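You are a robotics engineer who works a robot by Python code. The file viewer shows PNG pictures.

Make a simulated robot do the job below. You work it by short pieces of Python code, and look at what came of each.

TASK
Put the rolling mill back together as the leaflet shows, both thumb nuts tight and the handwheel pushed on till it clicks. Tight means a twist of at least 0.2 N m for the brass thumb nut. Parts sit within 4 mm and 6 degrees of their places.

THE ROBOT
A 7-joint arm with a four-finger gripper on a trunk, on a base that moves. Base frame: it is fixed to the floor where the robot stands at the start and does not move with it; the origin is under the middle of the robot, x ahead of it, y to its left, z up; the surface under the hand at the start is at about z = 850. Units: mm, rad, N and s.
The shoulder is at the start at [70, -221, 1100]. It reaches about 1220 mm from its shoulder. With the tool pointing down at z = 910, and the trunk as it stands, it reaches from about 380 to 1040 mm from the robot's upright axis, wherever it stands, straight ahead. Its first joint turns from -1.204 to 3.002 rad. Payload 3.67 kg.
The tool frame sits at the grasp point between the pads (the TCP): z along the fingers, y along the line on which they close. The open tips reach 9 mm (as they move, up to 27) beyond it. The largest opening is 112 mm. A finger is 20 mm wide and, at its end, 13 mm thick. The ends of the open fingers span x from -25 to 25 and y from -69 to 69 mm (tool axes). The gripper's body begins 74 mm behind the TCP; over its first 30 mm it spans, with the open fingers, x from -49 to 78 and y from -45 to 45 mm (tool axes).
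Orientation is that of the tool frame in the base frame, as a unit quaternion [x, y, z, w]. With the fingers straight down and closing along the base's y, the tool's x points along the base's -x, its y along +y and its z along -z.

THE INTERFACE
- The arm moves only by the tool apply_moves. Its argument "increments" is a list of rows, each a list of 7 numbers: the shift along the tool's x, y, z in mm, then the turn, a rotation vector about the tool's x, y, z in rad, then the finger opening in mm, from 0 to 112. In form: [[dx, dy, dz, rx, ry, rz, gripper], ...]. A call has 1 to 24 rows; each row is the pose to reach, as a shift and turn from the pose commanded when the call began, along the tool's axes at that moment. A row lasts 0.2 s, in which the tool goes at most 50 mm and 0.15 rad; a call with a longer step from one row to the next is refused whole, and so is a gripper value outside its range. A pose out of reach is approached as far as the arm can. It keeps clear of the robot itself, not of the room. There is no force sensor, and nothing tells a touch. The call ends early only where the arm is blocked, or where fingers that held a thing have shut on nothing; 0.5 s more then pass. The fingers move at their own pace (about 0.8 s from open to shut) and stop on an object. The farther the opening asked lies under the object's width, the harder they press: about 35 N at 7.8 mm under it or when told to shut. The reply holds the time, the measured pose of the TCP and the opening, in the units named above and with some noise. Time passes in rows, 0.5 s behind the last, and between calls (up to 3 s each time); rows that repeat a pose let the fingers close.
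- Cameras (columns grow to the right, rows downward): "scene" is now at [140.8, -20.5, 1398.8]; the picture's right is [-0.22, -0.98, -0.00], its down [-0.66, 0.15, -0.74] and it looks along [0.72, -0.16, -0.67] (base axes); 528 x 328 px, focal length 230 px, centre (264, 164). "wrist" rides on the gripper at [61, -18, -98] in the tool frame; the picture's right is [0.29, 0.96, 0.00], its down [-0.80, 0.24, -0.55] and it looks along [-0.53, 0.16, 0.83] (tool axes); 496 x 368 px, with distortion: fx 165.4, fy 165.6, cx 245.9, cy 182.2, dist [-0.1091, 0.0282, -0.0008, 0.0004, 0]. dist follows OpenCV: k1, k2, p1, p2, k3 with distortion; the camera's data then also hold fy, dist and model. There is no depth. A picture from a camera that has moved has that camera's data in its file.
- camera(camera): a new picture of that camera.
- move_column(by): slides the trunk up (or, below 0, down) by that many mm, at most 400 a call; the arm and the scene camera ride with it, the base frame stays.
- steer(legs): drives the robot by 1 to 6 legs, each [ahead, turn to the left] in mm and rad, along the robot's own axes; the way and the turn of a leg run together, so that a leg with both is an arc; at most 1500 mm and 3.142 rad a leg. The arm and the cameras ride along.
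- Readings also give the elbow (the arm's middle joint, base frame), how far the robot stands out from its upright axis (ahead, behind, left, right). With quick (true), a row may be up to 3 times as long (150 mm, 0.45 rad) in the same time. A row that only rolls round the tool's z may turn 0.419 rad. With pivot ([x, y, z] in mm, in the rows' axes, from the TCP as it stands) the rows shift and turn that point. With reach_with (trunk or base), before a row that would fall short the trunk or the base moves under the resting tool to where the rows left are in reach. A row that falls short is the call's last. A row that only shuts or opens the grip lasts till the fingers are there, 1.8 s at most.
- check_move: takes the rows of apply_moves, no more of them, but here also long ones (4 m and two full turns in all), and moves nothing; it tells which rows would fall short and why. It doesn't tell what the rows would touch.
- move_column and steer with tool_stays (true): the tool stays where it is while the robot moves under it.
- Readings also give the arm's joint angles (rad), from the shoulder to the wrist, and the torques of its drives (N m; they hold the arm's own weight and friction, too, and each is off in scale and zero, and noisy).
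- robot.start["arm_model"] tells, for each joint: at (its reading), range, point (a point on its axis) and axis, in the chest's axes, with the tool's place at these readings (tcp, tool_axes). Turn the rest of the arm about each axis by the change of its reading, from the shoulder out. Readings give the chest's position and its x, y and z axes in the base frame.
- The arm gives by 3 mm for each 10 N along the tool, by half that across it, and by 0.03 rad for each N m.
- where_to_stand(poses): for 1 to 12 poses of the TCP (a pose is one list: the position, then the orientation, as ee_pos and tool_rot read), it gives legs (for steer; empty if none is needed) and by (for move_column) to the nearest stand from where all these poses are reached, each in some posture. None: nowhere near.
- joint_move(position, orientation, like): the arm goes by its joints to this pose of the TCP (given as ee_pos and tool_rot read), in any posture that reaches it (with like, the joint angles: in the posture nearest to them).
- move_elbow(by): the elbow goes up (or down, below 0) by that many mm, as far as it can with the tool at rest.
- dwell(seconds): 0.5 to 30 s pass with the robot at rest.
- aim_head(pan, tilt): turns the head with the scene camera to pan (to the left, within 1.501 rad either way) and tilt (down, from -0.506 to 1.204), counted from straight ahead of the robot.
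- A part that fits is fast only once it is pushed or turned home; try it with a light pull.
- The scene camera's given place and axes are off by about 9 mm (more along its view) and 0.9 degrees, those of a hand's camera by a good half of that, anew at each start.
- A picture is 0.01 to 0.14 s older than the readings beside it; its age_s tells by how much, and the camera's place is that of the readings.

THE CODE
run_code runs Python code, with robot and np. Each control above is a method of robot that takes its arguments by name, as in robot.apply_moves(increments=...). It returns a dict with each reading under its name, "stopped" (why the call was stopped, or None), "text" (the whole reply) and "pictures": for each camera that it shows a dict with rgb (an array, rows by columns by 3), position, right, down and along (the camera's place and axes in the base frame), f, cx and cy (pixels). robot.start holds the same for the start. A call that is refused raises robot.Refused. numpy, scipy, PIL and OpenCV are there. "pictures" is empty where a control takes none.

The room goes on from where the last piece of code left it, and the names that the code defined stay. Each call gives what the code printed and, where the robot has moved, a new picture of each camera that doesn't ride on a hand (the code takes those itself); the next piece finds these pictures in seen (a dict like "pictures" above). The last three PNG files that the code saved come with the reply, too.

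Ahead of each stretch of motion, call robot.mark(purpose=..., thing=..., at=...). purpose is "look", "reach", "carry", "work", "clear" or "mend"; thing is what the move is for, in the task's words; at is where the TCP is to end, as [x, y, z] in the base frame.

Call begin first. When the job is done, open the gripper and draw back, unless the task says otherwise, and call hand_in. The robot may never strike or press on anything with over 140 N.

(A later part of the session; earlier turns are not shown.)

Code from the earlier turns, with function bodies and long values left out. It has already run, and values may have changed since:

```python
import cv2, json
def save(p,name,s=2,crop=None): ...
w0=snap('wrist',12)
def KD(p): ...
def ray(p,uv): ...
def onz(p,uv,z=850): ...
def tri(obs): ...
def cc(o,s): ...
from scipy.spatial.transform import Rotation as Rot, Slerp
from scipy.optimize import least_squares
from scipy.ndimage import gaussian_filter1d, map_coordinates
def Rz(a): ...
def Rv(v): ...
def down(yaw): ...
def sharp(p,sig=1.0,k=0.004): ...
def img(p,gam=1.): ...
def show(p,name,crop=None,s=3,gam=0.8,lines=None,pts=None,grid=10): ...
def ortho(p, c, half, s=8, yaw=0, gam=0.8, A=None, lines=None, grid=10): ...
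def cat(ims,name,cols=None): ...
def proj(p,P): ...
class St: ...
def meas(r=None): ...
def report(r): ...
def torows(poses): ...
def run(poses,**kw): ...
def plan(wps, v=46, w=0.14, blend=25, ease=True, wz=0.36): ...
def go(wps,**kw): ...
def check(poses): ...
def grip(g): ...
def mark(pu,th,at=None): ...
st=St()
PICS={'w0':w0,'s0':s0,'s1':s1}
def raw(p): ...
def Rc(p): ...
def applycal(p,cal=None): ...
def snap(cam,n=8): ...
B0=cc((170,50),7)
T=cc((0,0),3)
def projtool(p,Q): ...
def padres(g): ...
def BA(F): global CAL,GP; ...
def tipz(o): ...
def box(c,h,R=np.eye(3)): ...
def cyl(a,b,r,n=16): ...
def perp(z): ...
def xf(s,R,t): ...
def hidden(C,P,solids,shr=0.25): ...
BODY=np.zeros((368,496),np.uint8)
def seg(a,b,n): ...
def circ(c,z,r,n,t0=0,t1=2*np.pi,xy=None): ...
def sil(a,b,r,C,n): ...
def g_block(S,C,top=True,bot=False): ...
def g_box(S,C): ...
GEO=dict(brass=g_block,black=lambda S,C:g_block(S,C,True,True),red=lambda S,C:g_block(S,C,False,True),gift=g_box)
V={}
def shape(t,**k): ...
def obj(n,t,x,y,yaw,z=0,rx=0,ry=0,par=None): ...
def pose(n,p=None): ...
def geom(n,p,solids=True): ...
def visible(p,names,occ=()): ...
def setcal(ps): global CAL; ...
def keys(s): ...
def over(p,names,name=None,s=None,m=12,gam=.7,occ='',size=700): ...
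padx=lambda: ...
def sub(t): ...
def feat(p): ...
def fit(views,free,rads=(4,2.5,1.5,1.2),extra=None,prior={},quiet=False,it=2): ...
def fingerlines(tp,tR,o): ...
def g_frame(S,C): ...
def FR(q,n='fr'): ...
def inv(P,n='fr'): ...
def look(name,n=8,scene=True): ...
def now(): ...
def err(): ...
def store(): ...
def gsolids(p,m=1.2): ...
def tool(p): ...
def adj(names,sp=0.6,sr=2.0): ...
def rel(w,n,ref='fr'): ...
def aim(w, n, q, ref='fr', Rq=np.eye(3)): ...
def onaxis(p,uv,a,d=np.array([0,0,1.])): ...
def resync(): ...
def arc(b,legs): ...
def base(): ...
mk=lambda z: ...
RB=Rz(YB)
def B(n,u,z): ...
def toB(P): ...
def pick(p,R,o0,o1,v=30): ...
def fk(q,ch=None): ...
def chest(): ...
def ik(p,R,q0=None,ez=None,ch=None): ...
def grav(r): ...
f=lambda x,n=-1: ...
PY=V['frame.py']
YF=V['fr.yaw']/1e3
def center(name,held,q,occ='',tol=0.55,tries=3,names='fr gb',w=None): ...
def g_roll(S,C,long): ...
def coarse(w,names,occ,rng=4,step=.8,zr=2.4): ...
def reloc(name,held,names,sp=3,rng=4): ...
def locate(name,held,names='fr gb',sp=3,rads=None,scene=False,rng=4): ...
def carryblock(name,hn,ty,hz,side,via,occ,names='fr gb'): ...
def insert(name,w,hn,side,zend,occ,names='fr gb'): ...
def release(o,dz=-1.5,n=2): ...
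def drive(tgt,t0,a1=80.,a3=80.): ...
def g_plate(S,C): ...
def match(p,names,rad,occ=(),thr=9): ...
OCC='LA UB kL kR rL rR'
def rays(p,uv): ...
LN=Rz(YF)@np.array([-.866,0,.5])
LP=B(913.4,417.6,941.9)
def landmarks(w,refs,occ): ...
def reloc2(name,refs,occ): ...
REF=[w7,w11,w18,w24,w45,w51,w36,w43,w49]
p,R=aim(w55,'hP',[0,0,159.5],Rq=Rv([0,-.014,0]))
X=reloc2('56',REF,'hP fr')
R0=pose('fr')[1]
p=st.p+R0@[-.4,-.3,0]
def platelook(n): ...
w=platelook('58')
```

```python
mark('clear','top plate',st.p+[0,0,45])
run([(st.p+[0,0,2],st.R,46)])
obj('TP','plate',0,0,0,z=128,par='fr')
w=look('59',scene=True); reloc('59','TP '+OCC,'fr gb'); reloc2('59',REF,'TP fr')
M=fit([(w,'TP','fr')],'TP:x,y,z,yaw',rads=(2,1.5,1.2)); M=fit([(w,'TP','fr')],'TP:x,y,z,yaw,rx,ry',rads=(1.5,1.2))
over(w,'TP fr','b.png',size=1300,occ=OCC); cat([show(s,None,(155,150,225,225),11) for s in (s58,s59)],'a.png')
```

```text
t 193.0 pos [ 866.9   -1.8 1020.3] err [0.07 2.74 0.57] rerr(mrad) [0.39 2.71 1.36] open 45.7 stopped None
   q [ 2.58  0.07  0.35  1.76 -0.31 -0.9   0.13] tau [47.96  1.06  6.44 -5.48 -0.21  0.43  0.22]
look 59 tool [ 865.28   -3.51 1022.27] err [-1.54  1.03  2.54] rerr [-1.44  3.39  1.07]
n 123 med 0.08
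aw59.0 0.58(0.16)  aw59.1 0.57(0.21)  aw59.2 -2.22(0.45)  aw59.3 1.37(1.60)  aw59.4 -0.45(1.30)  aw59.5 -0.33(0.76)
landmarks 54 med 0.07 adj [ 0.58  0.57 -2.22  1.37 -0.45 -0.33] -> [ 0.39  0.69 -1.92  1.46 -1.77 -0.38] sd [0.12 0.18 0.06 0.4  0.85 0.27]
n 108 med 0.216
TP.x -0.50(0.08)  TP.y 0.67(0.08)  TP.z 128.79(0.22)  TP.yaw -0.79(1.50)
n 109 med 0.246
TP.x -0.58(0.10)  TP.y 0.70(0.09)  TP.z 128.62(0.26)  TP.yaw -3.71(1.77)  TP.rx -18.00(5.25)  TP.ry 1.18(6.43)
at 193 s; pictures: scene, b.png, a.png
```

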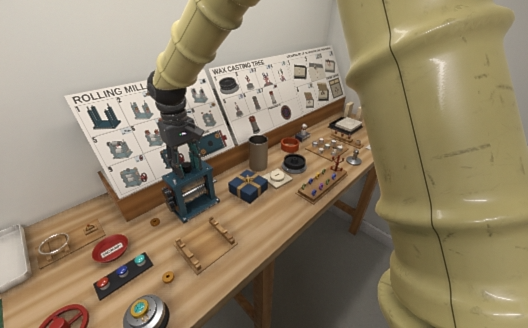

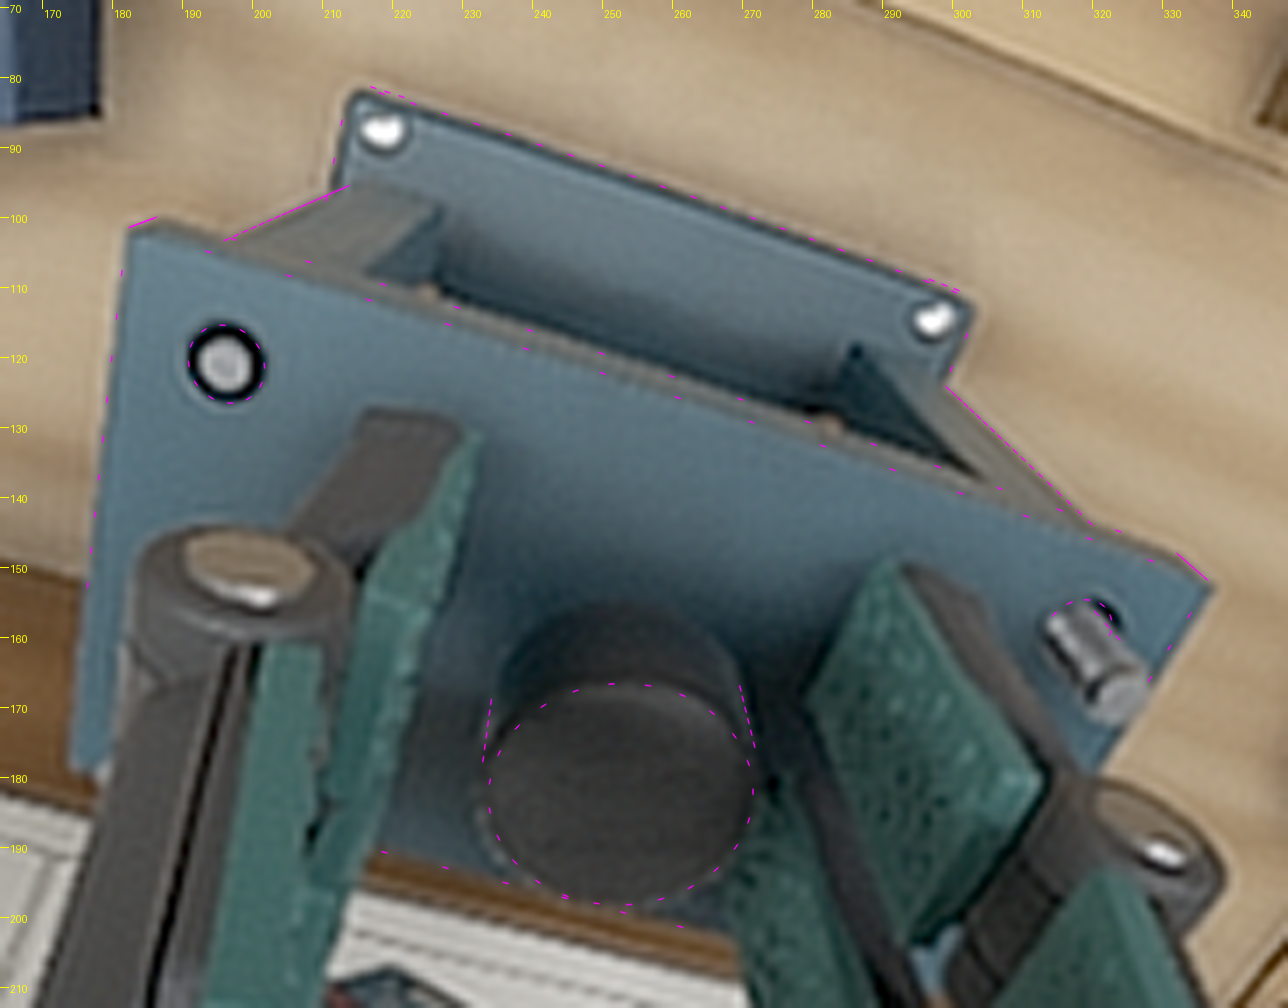

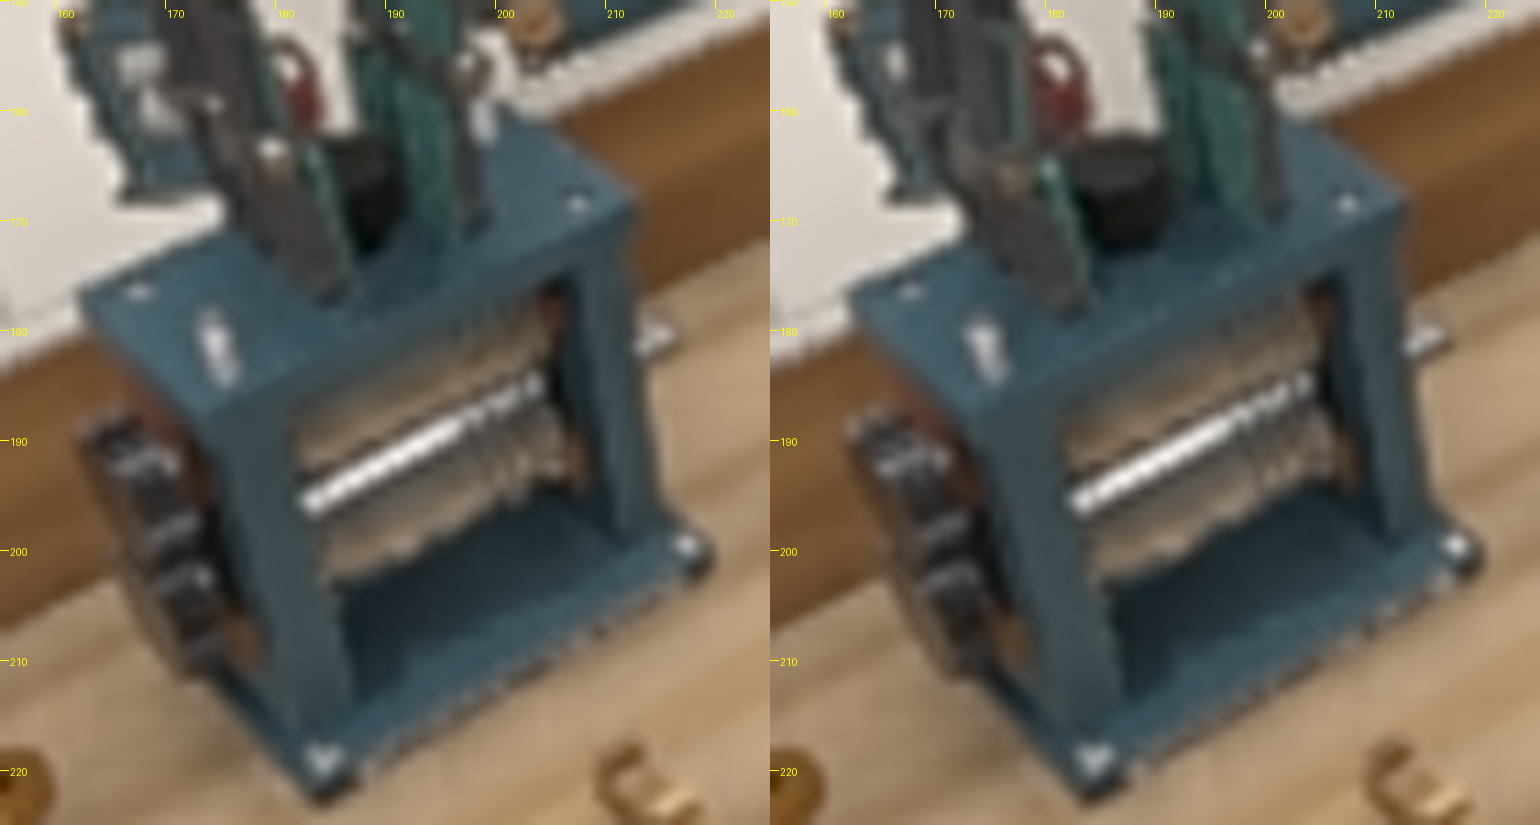

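```python
shape('TP',rx=0,ry=0,yaw=0,z=128.5); store()
def g_nut(S,C):
    R,r,h0,h=S['R'],S['r'],S['h0'],S['h']; Zx=(0,0,1.)
    E=[circ((0,0,h-.5),Zx,R-.4,36),circ((0,0,h),Zx,S['rh'],14),circ((0,0,h0+.5),Zx,R-.3,36),sil((0,0,h0),(0,0,h),R,C,3),circ((0,0,0.3),Zx,r,24),sil((0,0,0),(0,0,h0),r,C,2)]
    return np.concatenate(E),[cyl((0,0,h0),(0,0,h-.4),R-.2,24),cyl((0,0,0),(0,0,h0+1),r,24)]
GEO['nut']=g_nut
a=tri([(w25,(147+972/4,42+363/4)),(w18,T(861,426)),(w5,T(1287,698))])[0]; b=tri([(w7,T(1326,174)),(w18,T(1146,73)),(w56,T(1224,132)),(w0,B0(988,816))])[0]; print(a,b)
shape('nut',R=13,r=10,h0=5,h=13,rh=3.5); obj('n1','nut',a[0],a[1],0); obj('n2','nut',b[0],b[1],0)
VN=[(w25,'n1'),(w18,'n1 n2'),(w5,'n1'),(w6,'n1'),(w4,'n1'),(w7,'n2'),(w56,'n2'),(w37,'n1'),(w26,'n1'),(w32e,'n2')]
M=fit(VN,'n1:x,y n2:x,y nut',rads=(3,2,1.5,1.2)); print(inv(pose('n1')[0]),toB(pose('n1')[0]))
cat([over(w,n,size=480,m=6) for w,n in ((w25,'n1'),(w5,'n1'),(w6,'n1'),(w37,'n1'),(w7,'n2'),(w56,'n2'))],'a.png',3)
tp,tR=tool(w59)
for uv in [(232.5,131),(227,128),(216,127.3),(214,131),(211,136),(205,143),(184,155)]:
    d=tR.T@ray(w59,uv); C=tR.T@(w59['position']-tp); Q=C+d*(24.5-C[0])/d[0]; print(uv,'thick',round(-Q[1]-45.7/2,1),'above tip',round(tipz(45.7)-Q[2],1))
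ortho(w7,B(988,230,1072)+RB@Rv([0,-1.05,0])@[22,-205,0],25,14,A=RB@Rv([0,-1.05,0])).save('b.png')
```

```text
[913.77 116.72 861.85] [744.65 215.12 863.26]
n 765 med 0.299
n1.x 913.72(0.08)  n1.y 116.81(0.05)  n2.x 745.09(0.05)  n2.y 216.04(0.09)  nut.R 13.24(0.03)  nut.r 9.23(0.27)  nut.h0 2.86(0.11)  nut.h 12.85(0.07)  nut.rh 3.56(0.06)
[ 12.41 128.6    0.  ] [845.85 364.77 849.96]
(232.5, 131) thick 0.6 above tip 2.1
(227, 128) thick 5.1 above tip -1.1
(216, 127.3) thick 12.5 above tip 4.9
(214, 131) thick 12.3 above tip 13.8
(211, 136) thick 12.2 above tip 24.3
(205, 143) thick 12.9 above tip 37.0
(184, 155) thick 18.1 above tip 56.2
at 193 s; pictures: a.png, b.png
```

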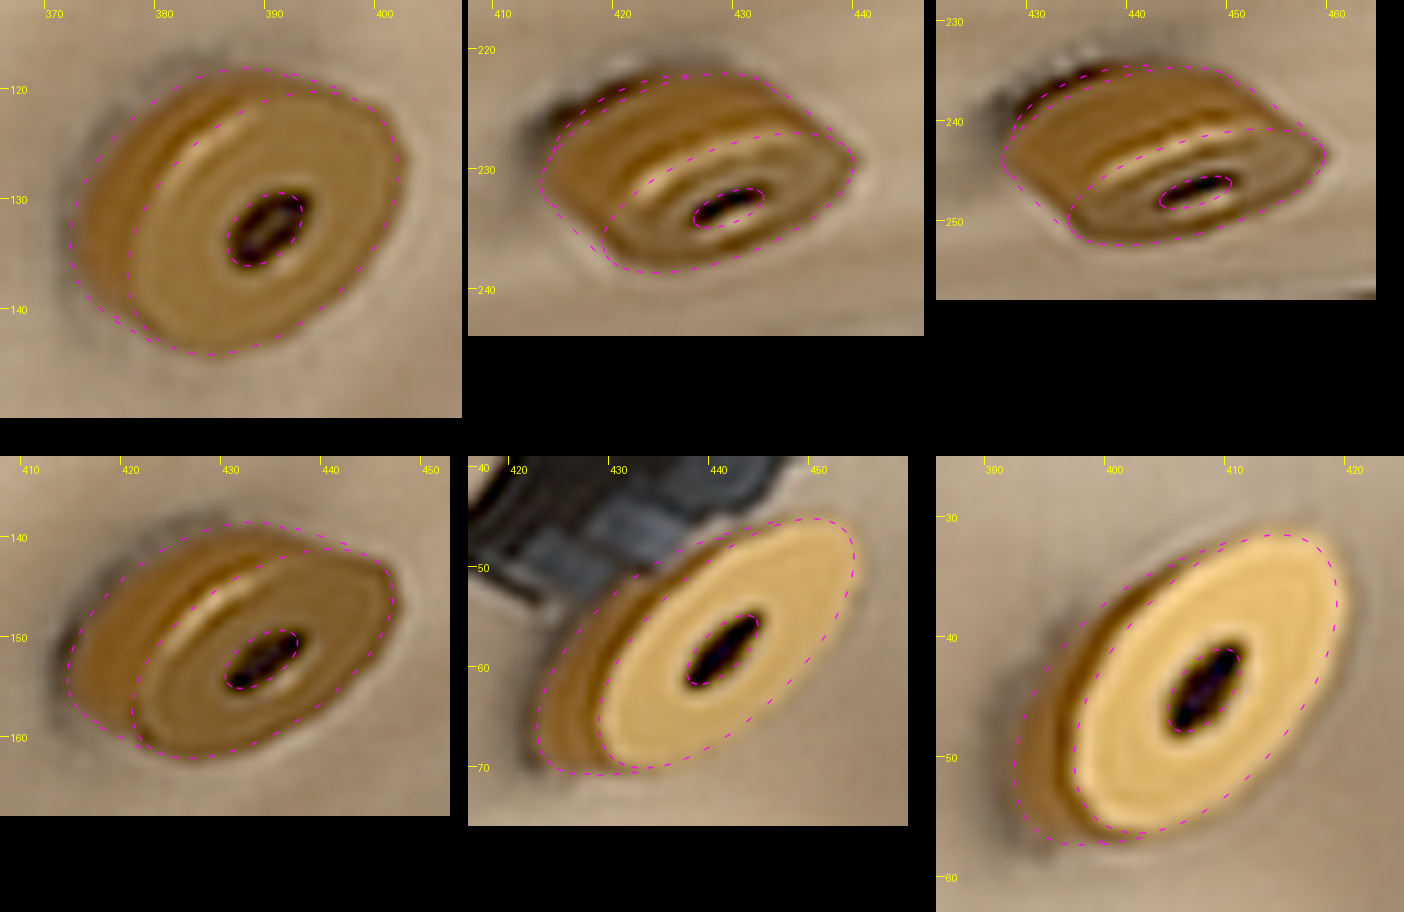

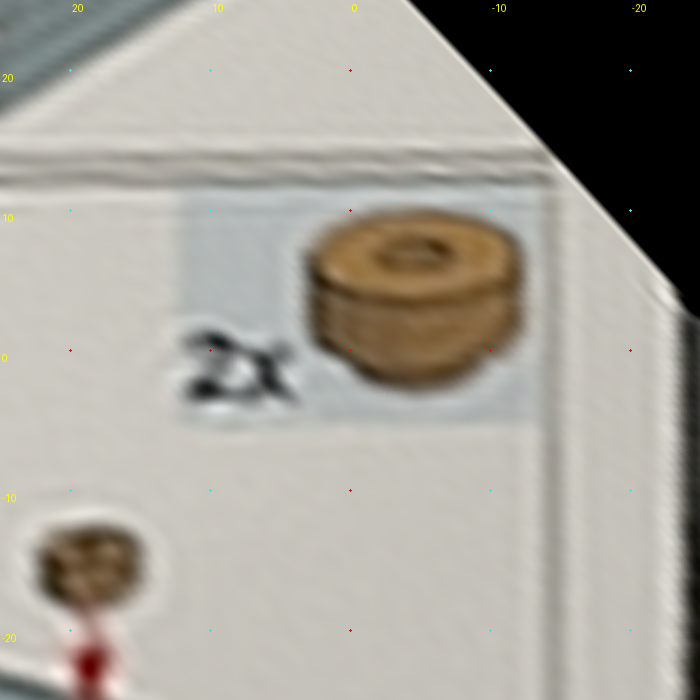

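```python
def bodylines(tp,tR,x0,x1,y,zs,col):
    L=[]
    for z in zs:
        Q=np.array([[x0,-y,z],[x1,-y,z],[x1,y,z],[x0,y,z]])@tR.T+tp; L+=[(Q[i],Q[(i+1)%4],col) for i in range(4)]
    return L
ims=[]
for s in (s14,s4,s27,s33,s25,s54):
    tp,tR=s['tool']; c=proj(s,tp-tR[:,2]*95)[0].astype(int)
    ims.append(show(s,None,(c[0]-36,c[1]-40,c[0]+36,c[1]+40),7,gam=.55,lines=bodylines(tp,tR,-33,33,45,(-80,-135),(255,0,255))+bodylines(tp,tR,-49,-49,20,(-104,),(0,255,0))))
cat(ims,'a.png',3)
```

```text
Traceback (most recent call last):
  File "code74", line 7, in <module>
    for s in (s14,s4,s27,s33,s25,s54):
                             ^^^
NameError: name 's25' is not defined
at 193 s; pictures: none, as the robot has not moved
```

```python
ims=[]
for s in (s14,s4,s27,s33,s29,s54):
    tp,tR=s['tool']; c=proj(s,tp-tR[:,2]*95)[0].astype(int)
    ims.append(show(s,None,(c[0]-36,c[1]-40,c[0]+36,c[1]+40),7,gam=.55,lines=bodylines(tp,tR,-33,33,45,(-80,-135),(255,0,255))+bodylines(tp,tR,-49,-49,20,(-104,),(0,255,0))))
cat(ims,'a.png',3)
```

```text
at 193 s; pictures: a.png
```

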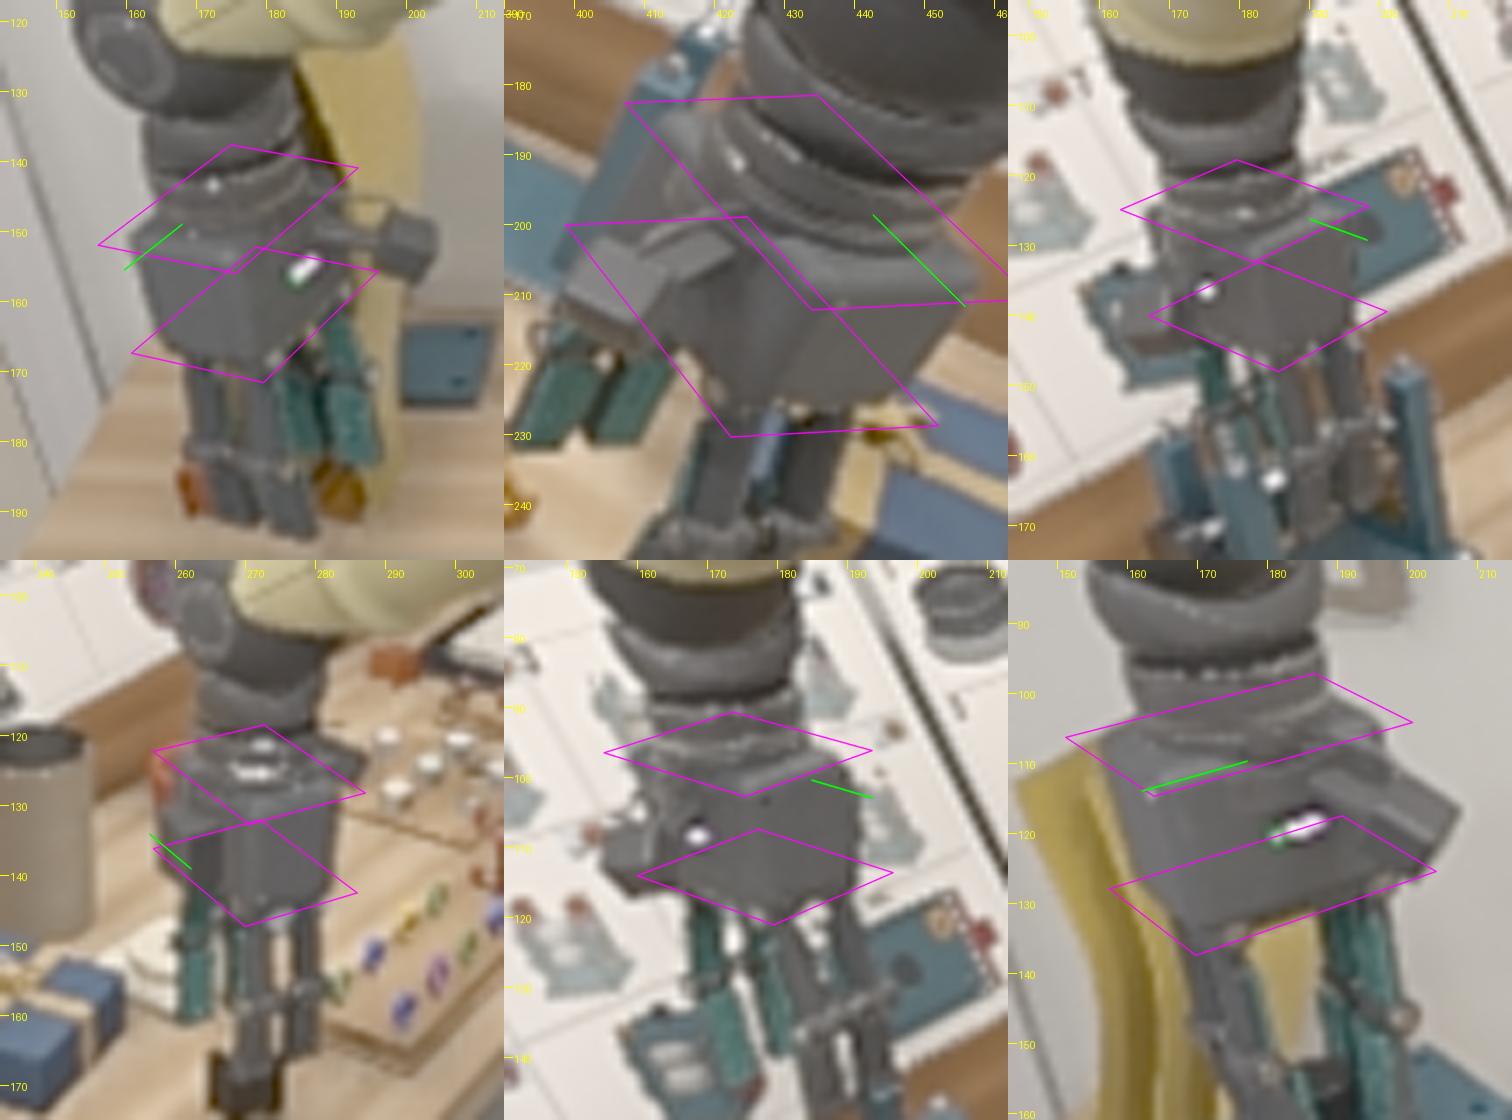

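```python
go([(st.p+[0,0,36],None,46,30)])
g=FR([0,0,30.5],'n1'); FF=np.array([1.0,-1.0,0])
mark('reach','thumb nut',g)
pl=plan([(g+[1,6,176],down(YF),38),(g+FF+[0,1,25],down(YF),38,30)]); check(pl); run(pl)
w=locate('60','TP '+OCC,'fr n1',rng=4)
M=fit([(w,'n1')],'n1:x,y',rads=(2,1.2)); print(inv(tool(w)[0],'n1'))
show(w,'a.png'); over(w,'n1','b.png')
```

```text
t 194.1 pos [ 865.8   -3.2 1056.9] err [-1.03  1.34  1.17] rerr(mrad) [0.39 2.71 1.36] open 45.7 stopped None
   q [ 2.62  0.07  0.35  1.74 -0.3  -0.96  0.12] tau [45.72  1.89  6.09 -6.19 -0.14  0.25  0.33]
10 rows: every row is in reach
t 196.4 pos [914.2 117.3 906.5] err [-0.52  0.49  1.04] rerr(mrad) [ 0.    0.   -2.52] open 38.0 stopped None
   q [ 2.45 -0.14  0.42  1.78 -0.25 -0.69  0.27] tau [48.9   7.71  5.68 -3.89 -0.34  0.41  0.41]
look 60 tool [916.13 118.72 906.08] err [1.41 1.91 0.62] rerr [1.59 0.3  0.15]
n 121 med 0.292
aw60.0 -2.51(0.13)  aw60.1 0.18(0.10)  aw60.2 -1.23(0.43)  aw60.3 1.35(1.68)  aw60.4 3.67(1.39)  aw60.5 -2.11(1.38)
n 72 med 0.318
n1.x 913.66(0.13)  n1.y 116.82(0.10)
[-0.04  2.08 54.89]
at 196 s; pictures: scene, a.png, b.png
```

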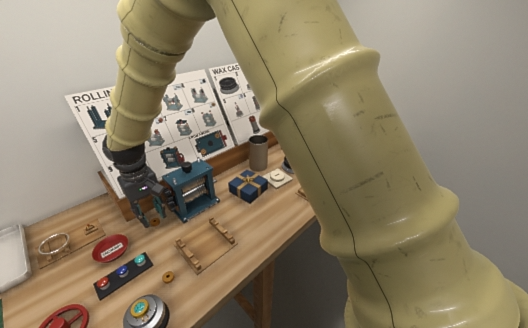

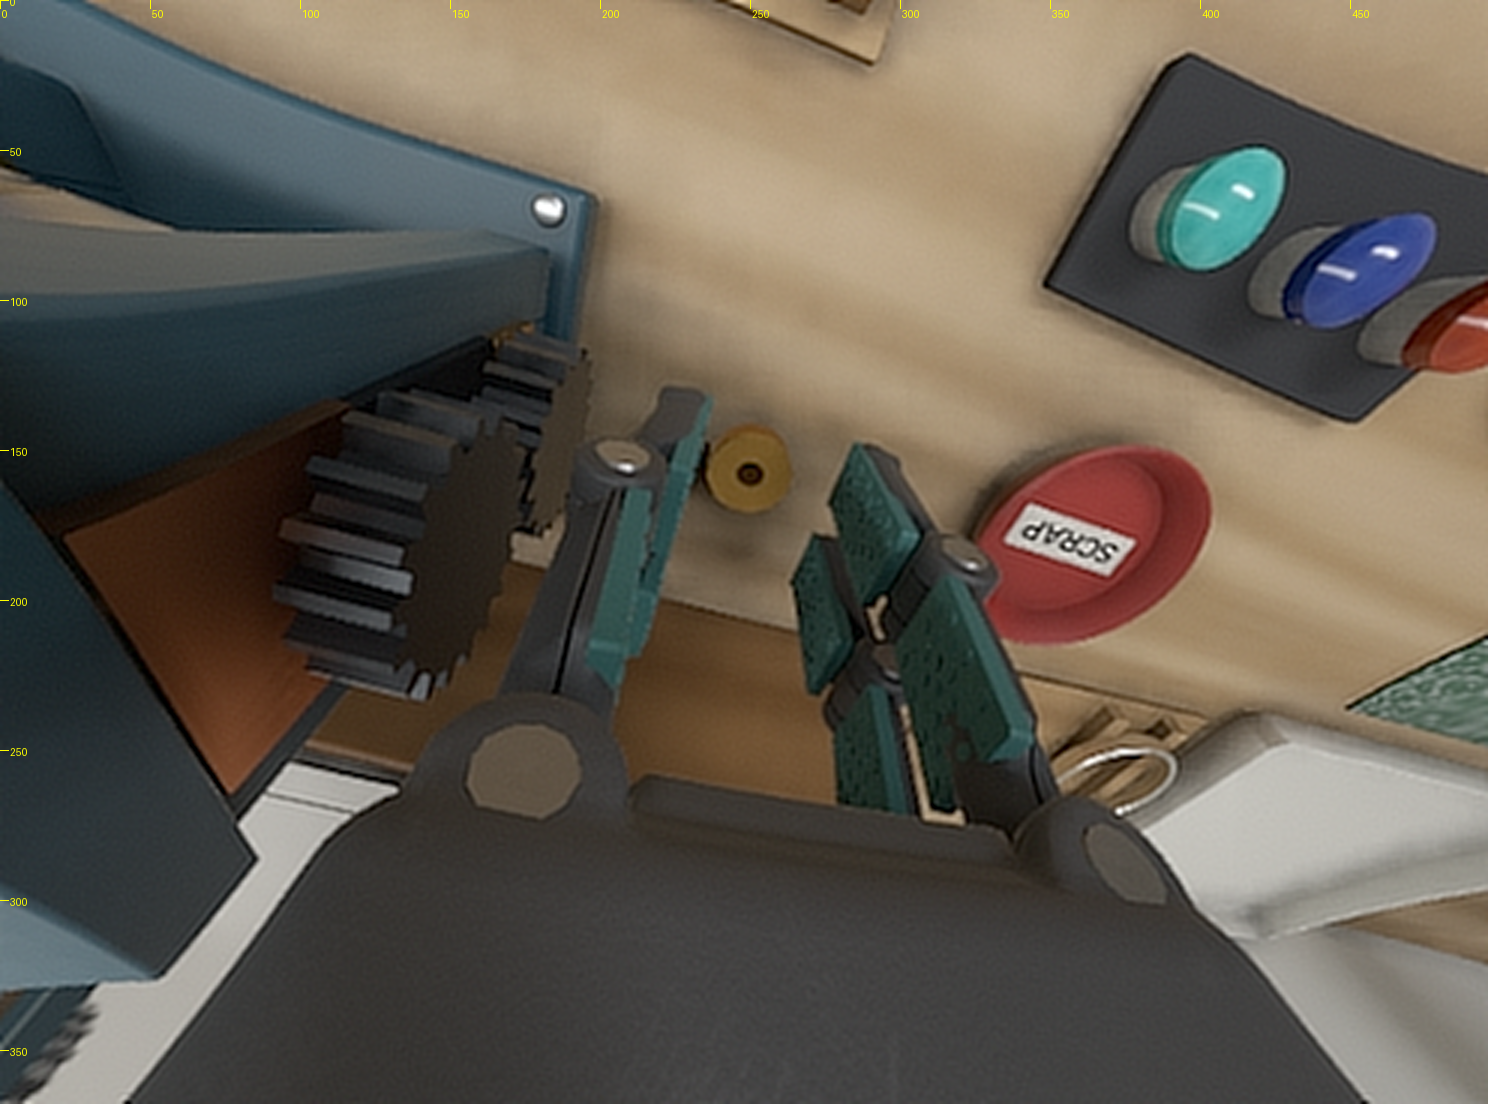

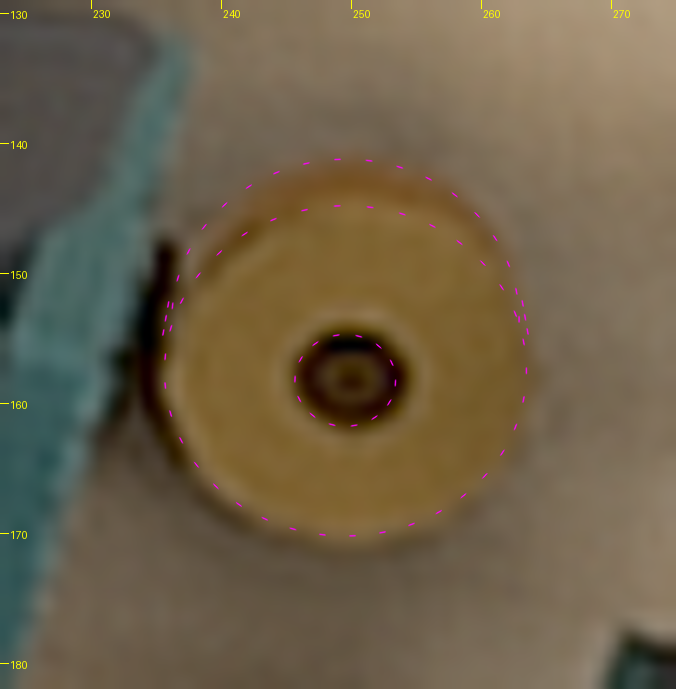

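```python
p=st.p+FR([0,0.3,30.7],'n1')-tool(w60)[0]
pick(p,st.R,38,15,v=15); print(st.r['opening']); assert 22<st.r['opening']<31
SFL=np.array([-23.95,PY,0]); SBR=-SFL
mark('carry','thumb nut',FR(SFL+[0,0,185]))
go([(st.p+[0,2,70],None,None,30),(st.p+[0,2,165],None,None,40)])
def rollmove(p,yaw0,yaw1,g=None,step=.36,pre=np.eye(3)):
    n=int(np.ceil(abs(yaw1-yaw0)/step))+1; s=np.r_[.5,np.ones(n-2),.5].cumsum()/(n-1) if n>1 else [1.]
    return [(st.p+(p-st.p)*k,pre@down(yaw0+(yaw1-yaw0)*k),st.g if g is None else g) for k in s]
Y0=YF+2.85
pl=rollmove(FR(SFL+[0,0,204])+FF,YF,Y0,step=.145); check(pl); run(pl)
obj('hN','nut',0,0,0,z=-30.7,par='tool'); shape('nut',R=13.8,h=13.5,rh=3.8,h0=3.5)
w=look('61',scene=True); M=fit([(w,'hN')],'hN:x,y,z',rads=(2,1.2))
w=reloc('61','hN '+OCC,'fr TP gb')
over(w,'hN fr TP','a.png',size=1400,occ=OCC); over(w,'hN','b.png')
```

```text
t 198.0 pos [913.5 116.8 881.2] err [-1.26  1.78 -0.07] rerr(mrad) [ 1.98 -0.27 -2.52] open 22.9 stopped None
   q [ 2.42 -0.15  0.41  1.78 -0.26 -0.66  0.27] tau [50.13  6.65  3.84 -4.97 -0.06  0.39  0.28]
22.9
t 199.8 pos [ 915.2  117.6 1048.9] err [0.44 0.58 2.63] rerr(mrad) [ 1.98 -0.27 -2.52] open 22.9 stopped None
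   q [ 2.61 -0.07  0.47  1.72 -0.22 -0.93  0.24] tau [45.38  7.24  4.8  -5.31 -0.03  0.29  0.3 ]
21 rows: every row is in reach
t 204.4 pos [ 860.7   54.  1053.4] err [ 1.02  1.8  -0.56] rerr(mrad) [ 0.27 -6.32 -1.47] open 22.9 stopped None
   q [ 2.32  0.46  0.96  1.82 -0.95 -1.24 -2.14] tau [50.06 -4.11 15.21 -3.33  0.02  0.32  0.19]
look 61 tool [ 858.62   52.9  1053.56] err [-1.06  0.7  -0.4 ] rerr [ 0.01 -3.86  2.86]
n 39 med 0.211
hN.x 2.09(0.45)  hN.y 0.50(0.23)  hN.z -34.51(0.85)
n 241 med 0.299
aw61.0 1.73(0.13)  aw61.1 0.32(0.11)  aw61.2 -0.16(0.24)  aw61.3 -4.63(0.90)  aw61.4 1.72(0.83)  aw61.5 1.51(0.73)
rel [-24.37  53.19 168.92] [  -5.48    4.86 2854.37]
at 204 s; pictures: scene, a.png, b.png
```

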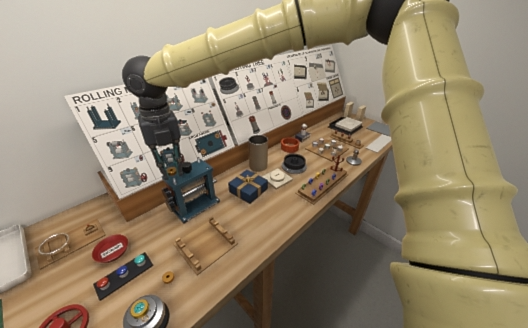

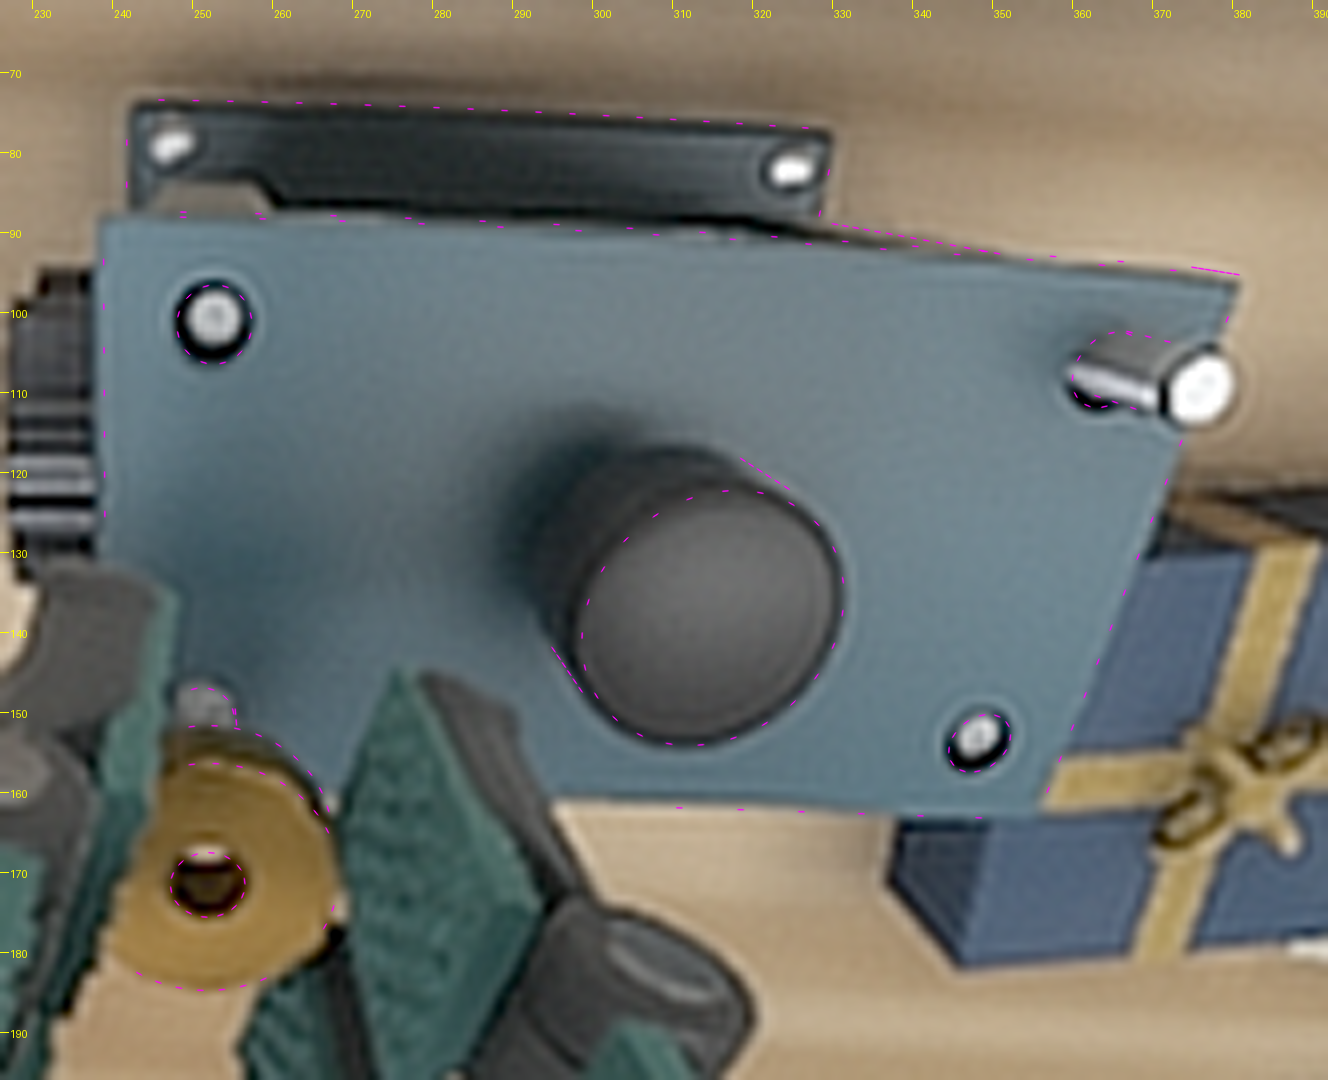

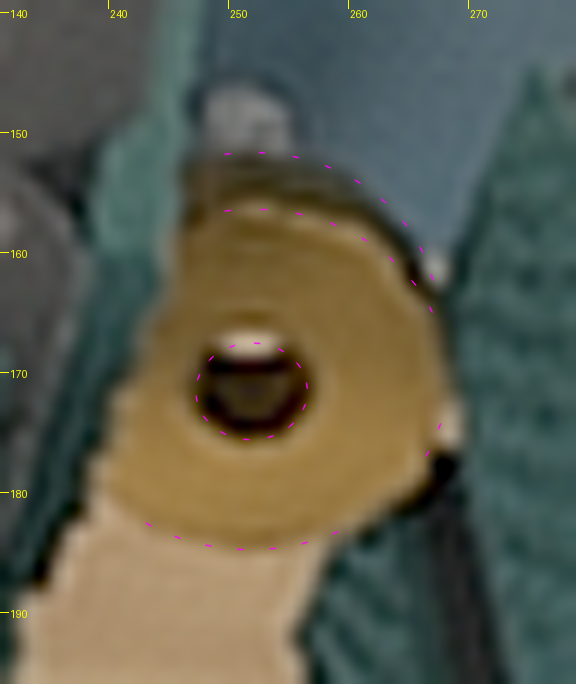

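```python
shape('hN',x=0,y=0,z=-31); shape('nut',R=13.2,h=13)
M=fit([(w61,'hN')],'hN:x,y nut:R,rh',rads=(1.5,1.2))
f1,p1=adj('w61',1.5,2.5)
M=fit([(w61,'fr TP gb','hN '+OCC),(w59,'TP','fr'),(w16,'pl'),(w15,'pl'),(w14,'pl')],'TP:x,y,z,yaw plate:a,b,k1,rk,r pl'+f1,rads=(1.5,1.2),prior=p1); print(rel(w61,'hN'))
print('BR stud tip',proj(w61,FR(SBR+[0,0,154])),'pins',proj(w61,FR([[23.95,PY,137.5],[-23.95,-PY,137.5]])))
def aimn(w,q,n='hN'): return w['cp']+FR(q)-pose(n,w)[0]
go([(aimn(w61,SFL+[0,0,157]),None,None,10)])
w=locate('62','hN '+OCC,'fr TP gb')
over(w,'hN fr TP','a.png',size=1400,occ=OCC)
```

```text
n 42 med 0.263
hN.x 0.40(0.10)  hN.y -0.12(0.13)  nut.R 13.55(0.11)  nut.rh 3.70(0.12)
n 541 med 0.19
TP.x -0.58(0.09)  TP.y 0.79(0.07)  TP.z 129.44(0.21)  TP.yaw -4.68(1.15)  plate.a 35.00(0.07)  plate.b 65.29(0.07)  plate.k1 37.74(0.31)  plate.rk 15.08(0.08)  plate.r 4.22(0.04)  pl.x 1273.76(0.10)  pl.y 704.29(0.06)  pl.yaw -264.67(1.46)  aw61.0 1.53(0.19)  aw61.1 0.27(0.14)  aw61.2 0.81(0.32)  aw61.3 -2.91(1.03)  aw61.4 0.13(1.08)  aw61.5 1.45(0.76)
(array([-22.74,  53.28, 173.4 ]), array([  -6.59,    1.67, 2854.31]))
BR stud tip [[375.37 109.43]] pins [[253.6  100.56]
 [348.49 152.73]]
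t 205.4 pos [ 857.7   53.4 1038.8] err [-0.68  1.4   1.24] rerr(mrad) [ 0.27 -6.32 -1.47] open 22.9 stopped None
   q [ 2.31  0.46  0.94  1.84 -0.97 -1.21 -2.13] tau [50.33 -4.21 15.35 -2.47 -0.1   0.33  0.42]
look 62 tool [ 856.83   52.73 1038.42] err [-1.54  0.74  0.86] rerr [ 1.41 -5.    2.89]
n 224 med 0.232
aw62.0 1.07(0.10)  aw62.1 0.26(0.10)  aw62.2 -0.05(0.22)  aw62.3 -4.37(0.85)  aw62.4 0.41(0.81)  aw62.5 0.44(0.70)
rel [-24.85  52.52 157.4 ] [  -7.76    1.27 2853.33]
at 205 s; pictures: scene, a.png
```

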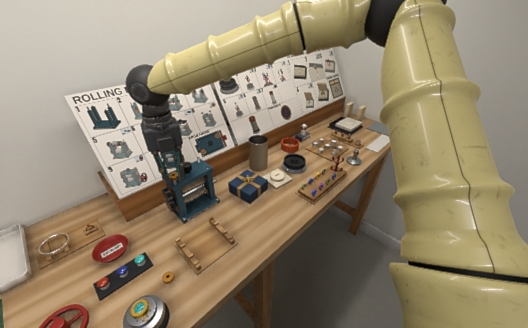

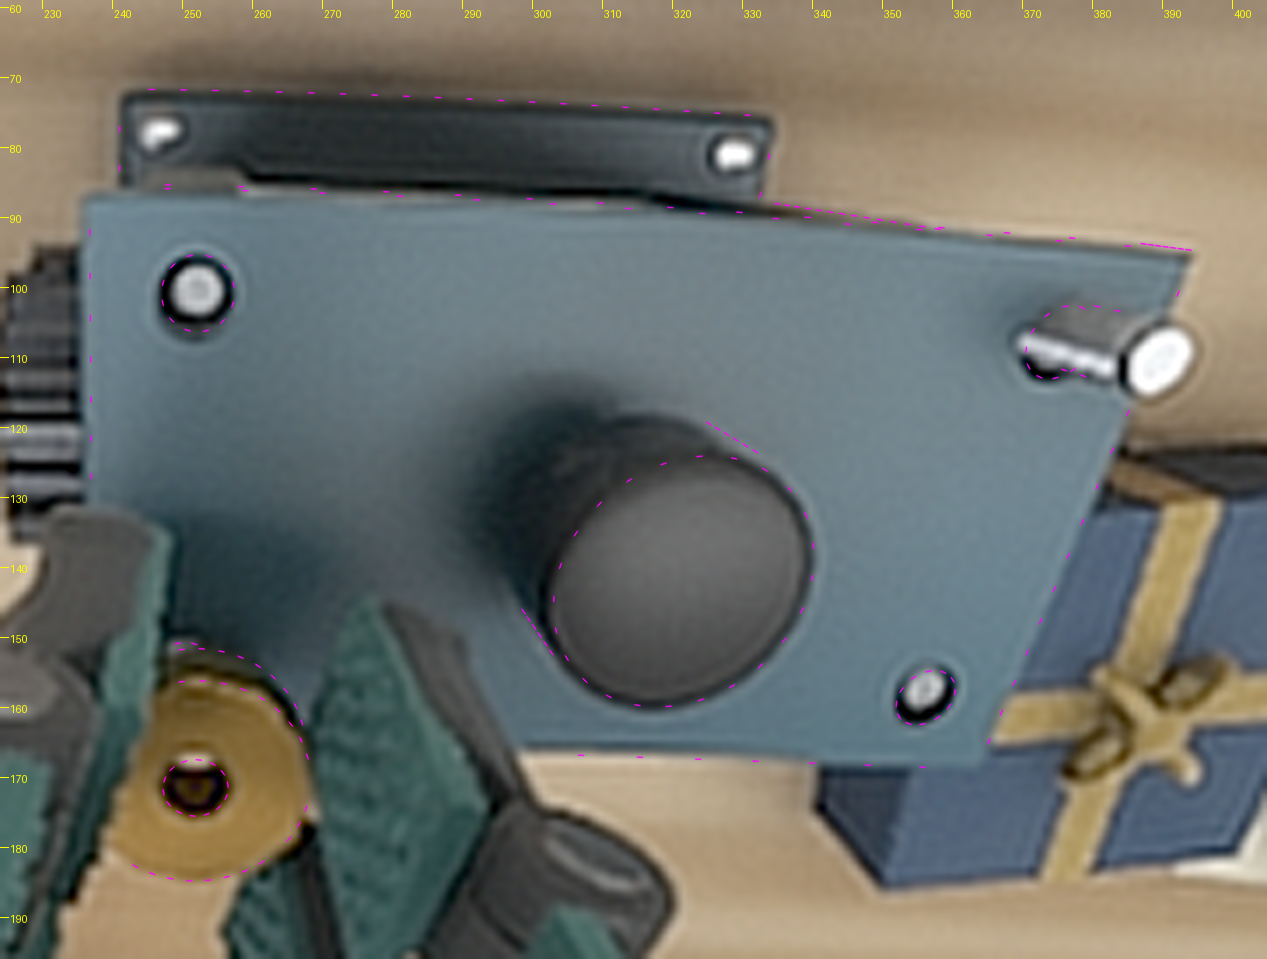

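```python
def nutlook(n,held=True):
    w=look(n,scene=False)
    if held:
        keep=dict(V); fit([(w,'hN','fr')],'hN:x,y',rads=(2,1.2)); V.update(keep)
    reloc(n,'hN '+OCC,'fr TP gb'); print('tool in frame',inv(tool(w)[0]),'cmd',inv(st.p),'dev',inv(tool(w)[0])-inv(st.p),'rot dev',1000*Rot.from_matrix(tool(w)[1]@st.R.T).as_rotvec()); return w
p=st.p+R0@[.75,.15,0]
print('free dev',inv(tool(w62)[0])-inv(st.p))
run([(p-[0,0,k],st.R,st.g) for k in (1,3.5,6)])
w=nutlook('63'); cat([show(x,None,(225,135,290,200),11,gam=.6) for x in (w62,w63)],'a.png')
```

```text
free dev [-0.72  0.83  0.81]
t 206.3 pos [ 858.6   53.5 1031.7] err [-0.54  1.55  0.14] rerr(mrad) [-4.13 -7.14  0.45] open 22.9 stopped None
   q [ 2.3   0.45  0.94  1.84 -0.98 -1.2  -2.12] tau [50.17 -5.37 16.86 -1.8   0.32  0.09  0.36]
look 63 tool [ 856.72   54.76 1033.35] err [-2.42  2.81  1.79] rerr [-1.96 -6.77  1.97]
n 42 med 0.172
hN.x 0.22(0.09)  hN.y -0.25(0.12)
n 226 med 0.275
aw63.0 2.06(0.10)  aw63.1 -0.85(0.09)  aw63.2 -1.14(0.22)  aw63.3 -3.20(0.83)  aw63.4 0.78(0.79)  aw63.5 1.14(0.68)
rel [-24.18  53.58 151.25] [ -10.9     3.36 2853.1 ]
tool in frame [-24.04  53.46 182.25] cmd [-23.18  51.66 181.6 ] dev [-0.86  1.8   0.65] rot dev [-5.16 -6.    3.12]
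at 206 s; pictures: scene, a.png
```

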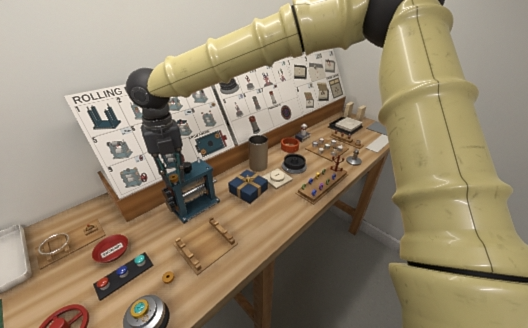

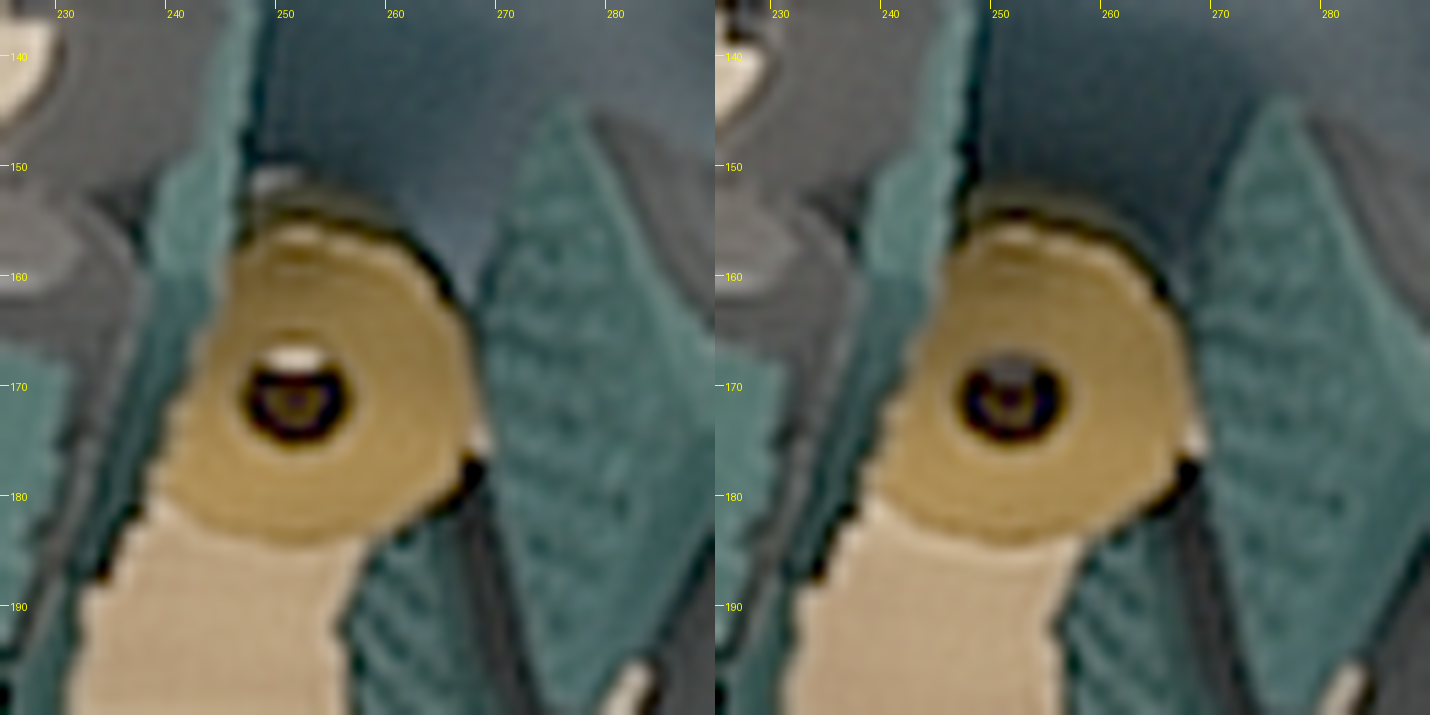

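```python
p=st.p+R0@[0,.7,0]
run([(p-[0,0,k],st.R,st.g) for k in (2,4.5)])
w=nutlook('64'); cat([show(x,None,(225,135,290,200),11,gam=.6) for x in (w63,w64)],'a.png')
```

```text
t 207.2 pos [ 860.5   54.1 1029. ] err [1.18 1.48 1.94] rerr(mrad) [-3.02 -3.3  -1.47] open 22.9 stopped None
   q [ 2.3   0.45  0.94  1.84 -0.98 -1.2  -2.12] tau [49.14 -6.62 17.34 -2.2   0.47  1.03  0.24]
look 64 tool [ 859.02   54.15 1029.06] err [-0.3   1.53  2.  ] rerr [-1.19 -3.66  1.66]
n 41 med 0.305
hN.x 0.04(0.10)  hN.y -0.32(0.13)
n 226 med 0.259
aw64.0 0.55(0.10)  aw64.1 -0.51(0.10)  aw64.2 -0.67(0.21)  aw64.3 -3.77(0.81)  aw64.4 0.64(0.78)  aw64.5 0.99(0.68)
rel [-23.44  53.51 147.42] [  -6.84    4.81 2852.65]
tool in frame [-23.21  53.41 178.42] cmd [-23.18  52.36 177.1 ] dev [-0.03  1.05  1.33] rot dev [-4.96 -3.01  2.66]
at 207 s; pictures: scene, a.png
```

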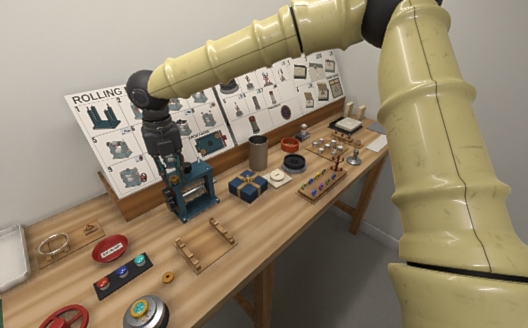

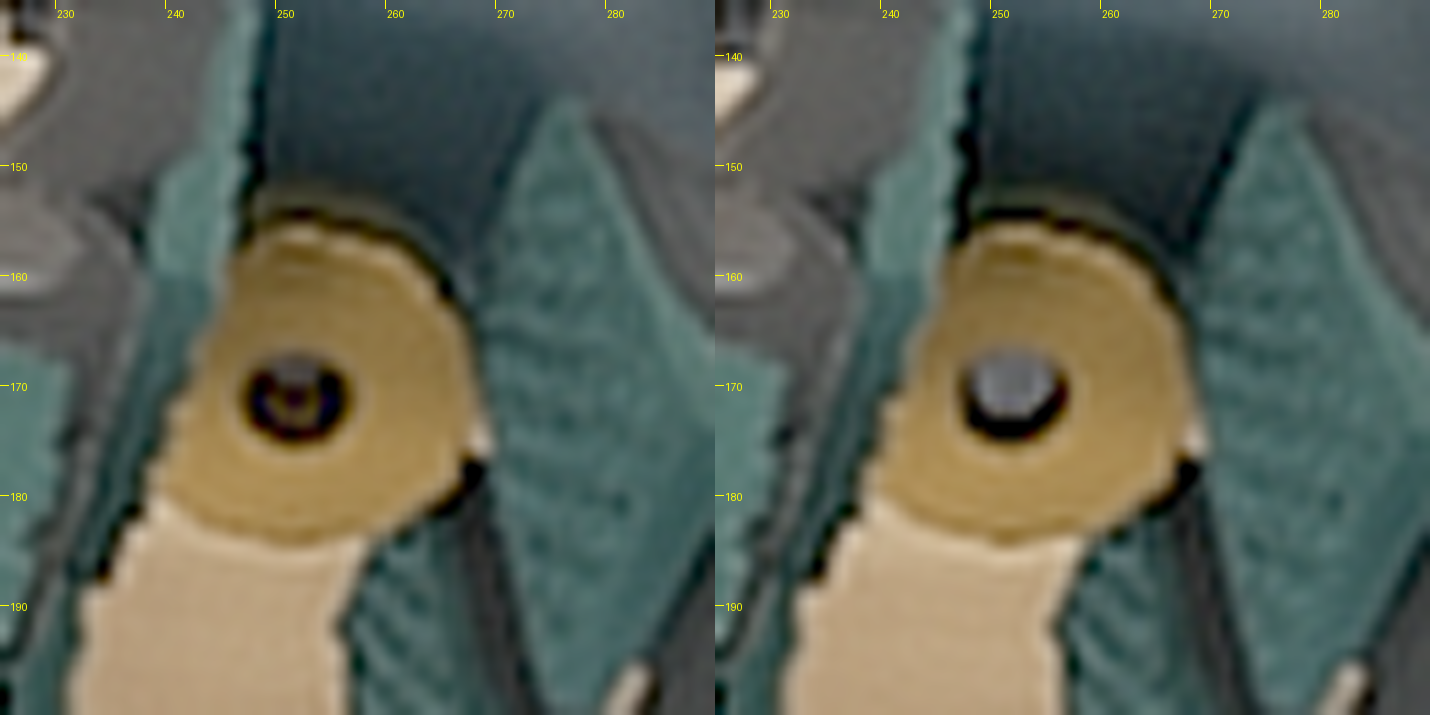

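```python
p=st.p+R0@[0.4,.2,0]
run([(p-[0,0,k],st.R,st.g) for k in (2,4)])
w=nutlook('65'); cat([show(x,None,(225,135,290,200),11,gam=.6) for x in (w64,w65)],'a.png')
```

```text
t 207.9 pos [ 860.6   54.1 1029. ] err [0.84 1.39 5.94] rerr(mrad) [-4.95 -2.74 -1.47] open 22.9 stopped None
   q [ 2.29  0.45  0.94  1.84 -0.99 -1.21 -2.12] tau [41.79 -7.81 15.34  0.56  0.7   1.21  0.31]
look 65 tool [ 859.02   54.17 1028.92] err [-0.74  1.46  5.87] rerr [-3.44 -3.55  1.  ]
n 42 med 0.287
hN.x 0.08(0.10)  hN.y -0.15(0.13)
n 225 med 0.292
aw65.0 0.62(0.10)  aw65.1 -0.53(0.10)  aw65.2 -0.67(0.20)  aw65.3 -3.78(0.80)  aw65.4 0.79(0.79)  aw65.5 0.64(0.71)
rel [-23.35  53.46 147.29] [  -7.81    7.94 2851.64]
tool in frame [-23.14  53.43 178.29] cmd [-22.78  52.56 173.1 ] dev [-0.36  0.87  5.2 ] rot dev [-7.22 -2.76  1.65]
at 208 s; pictures: scene, a.png
```

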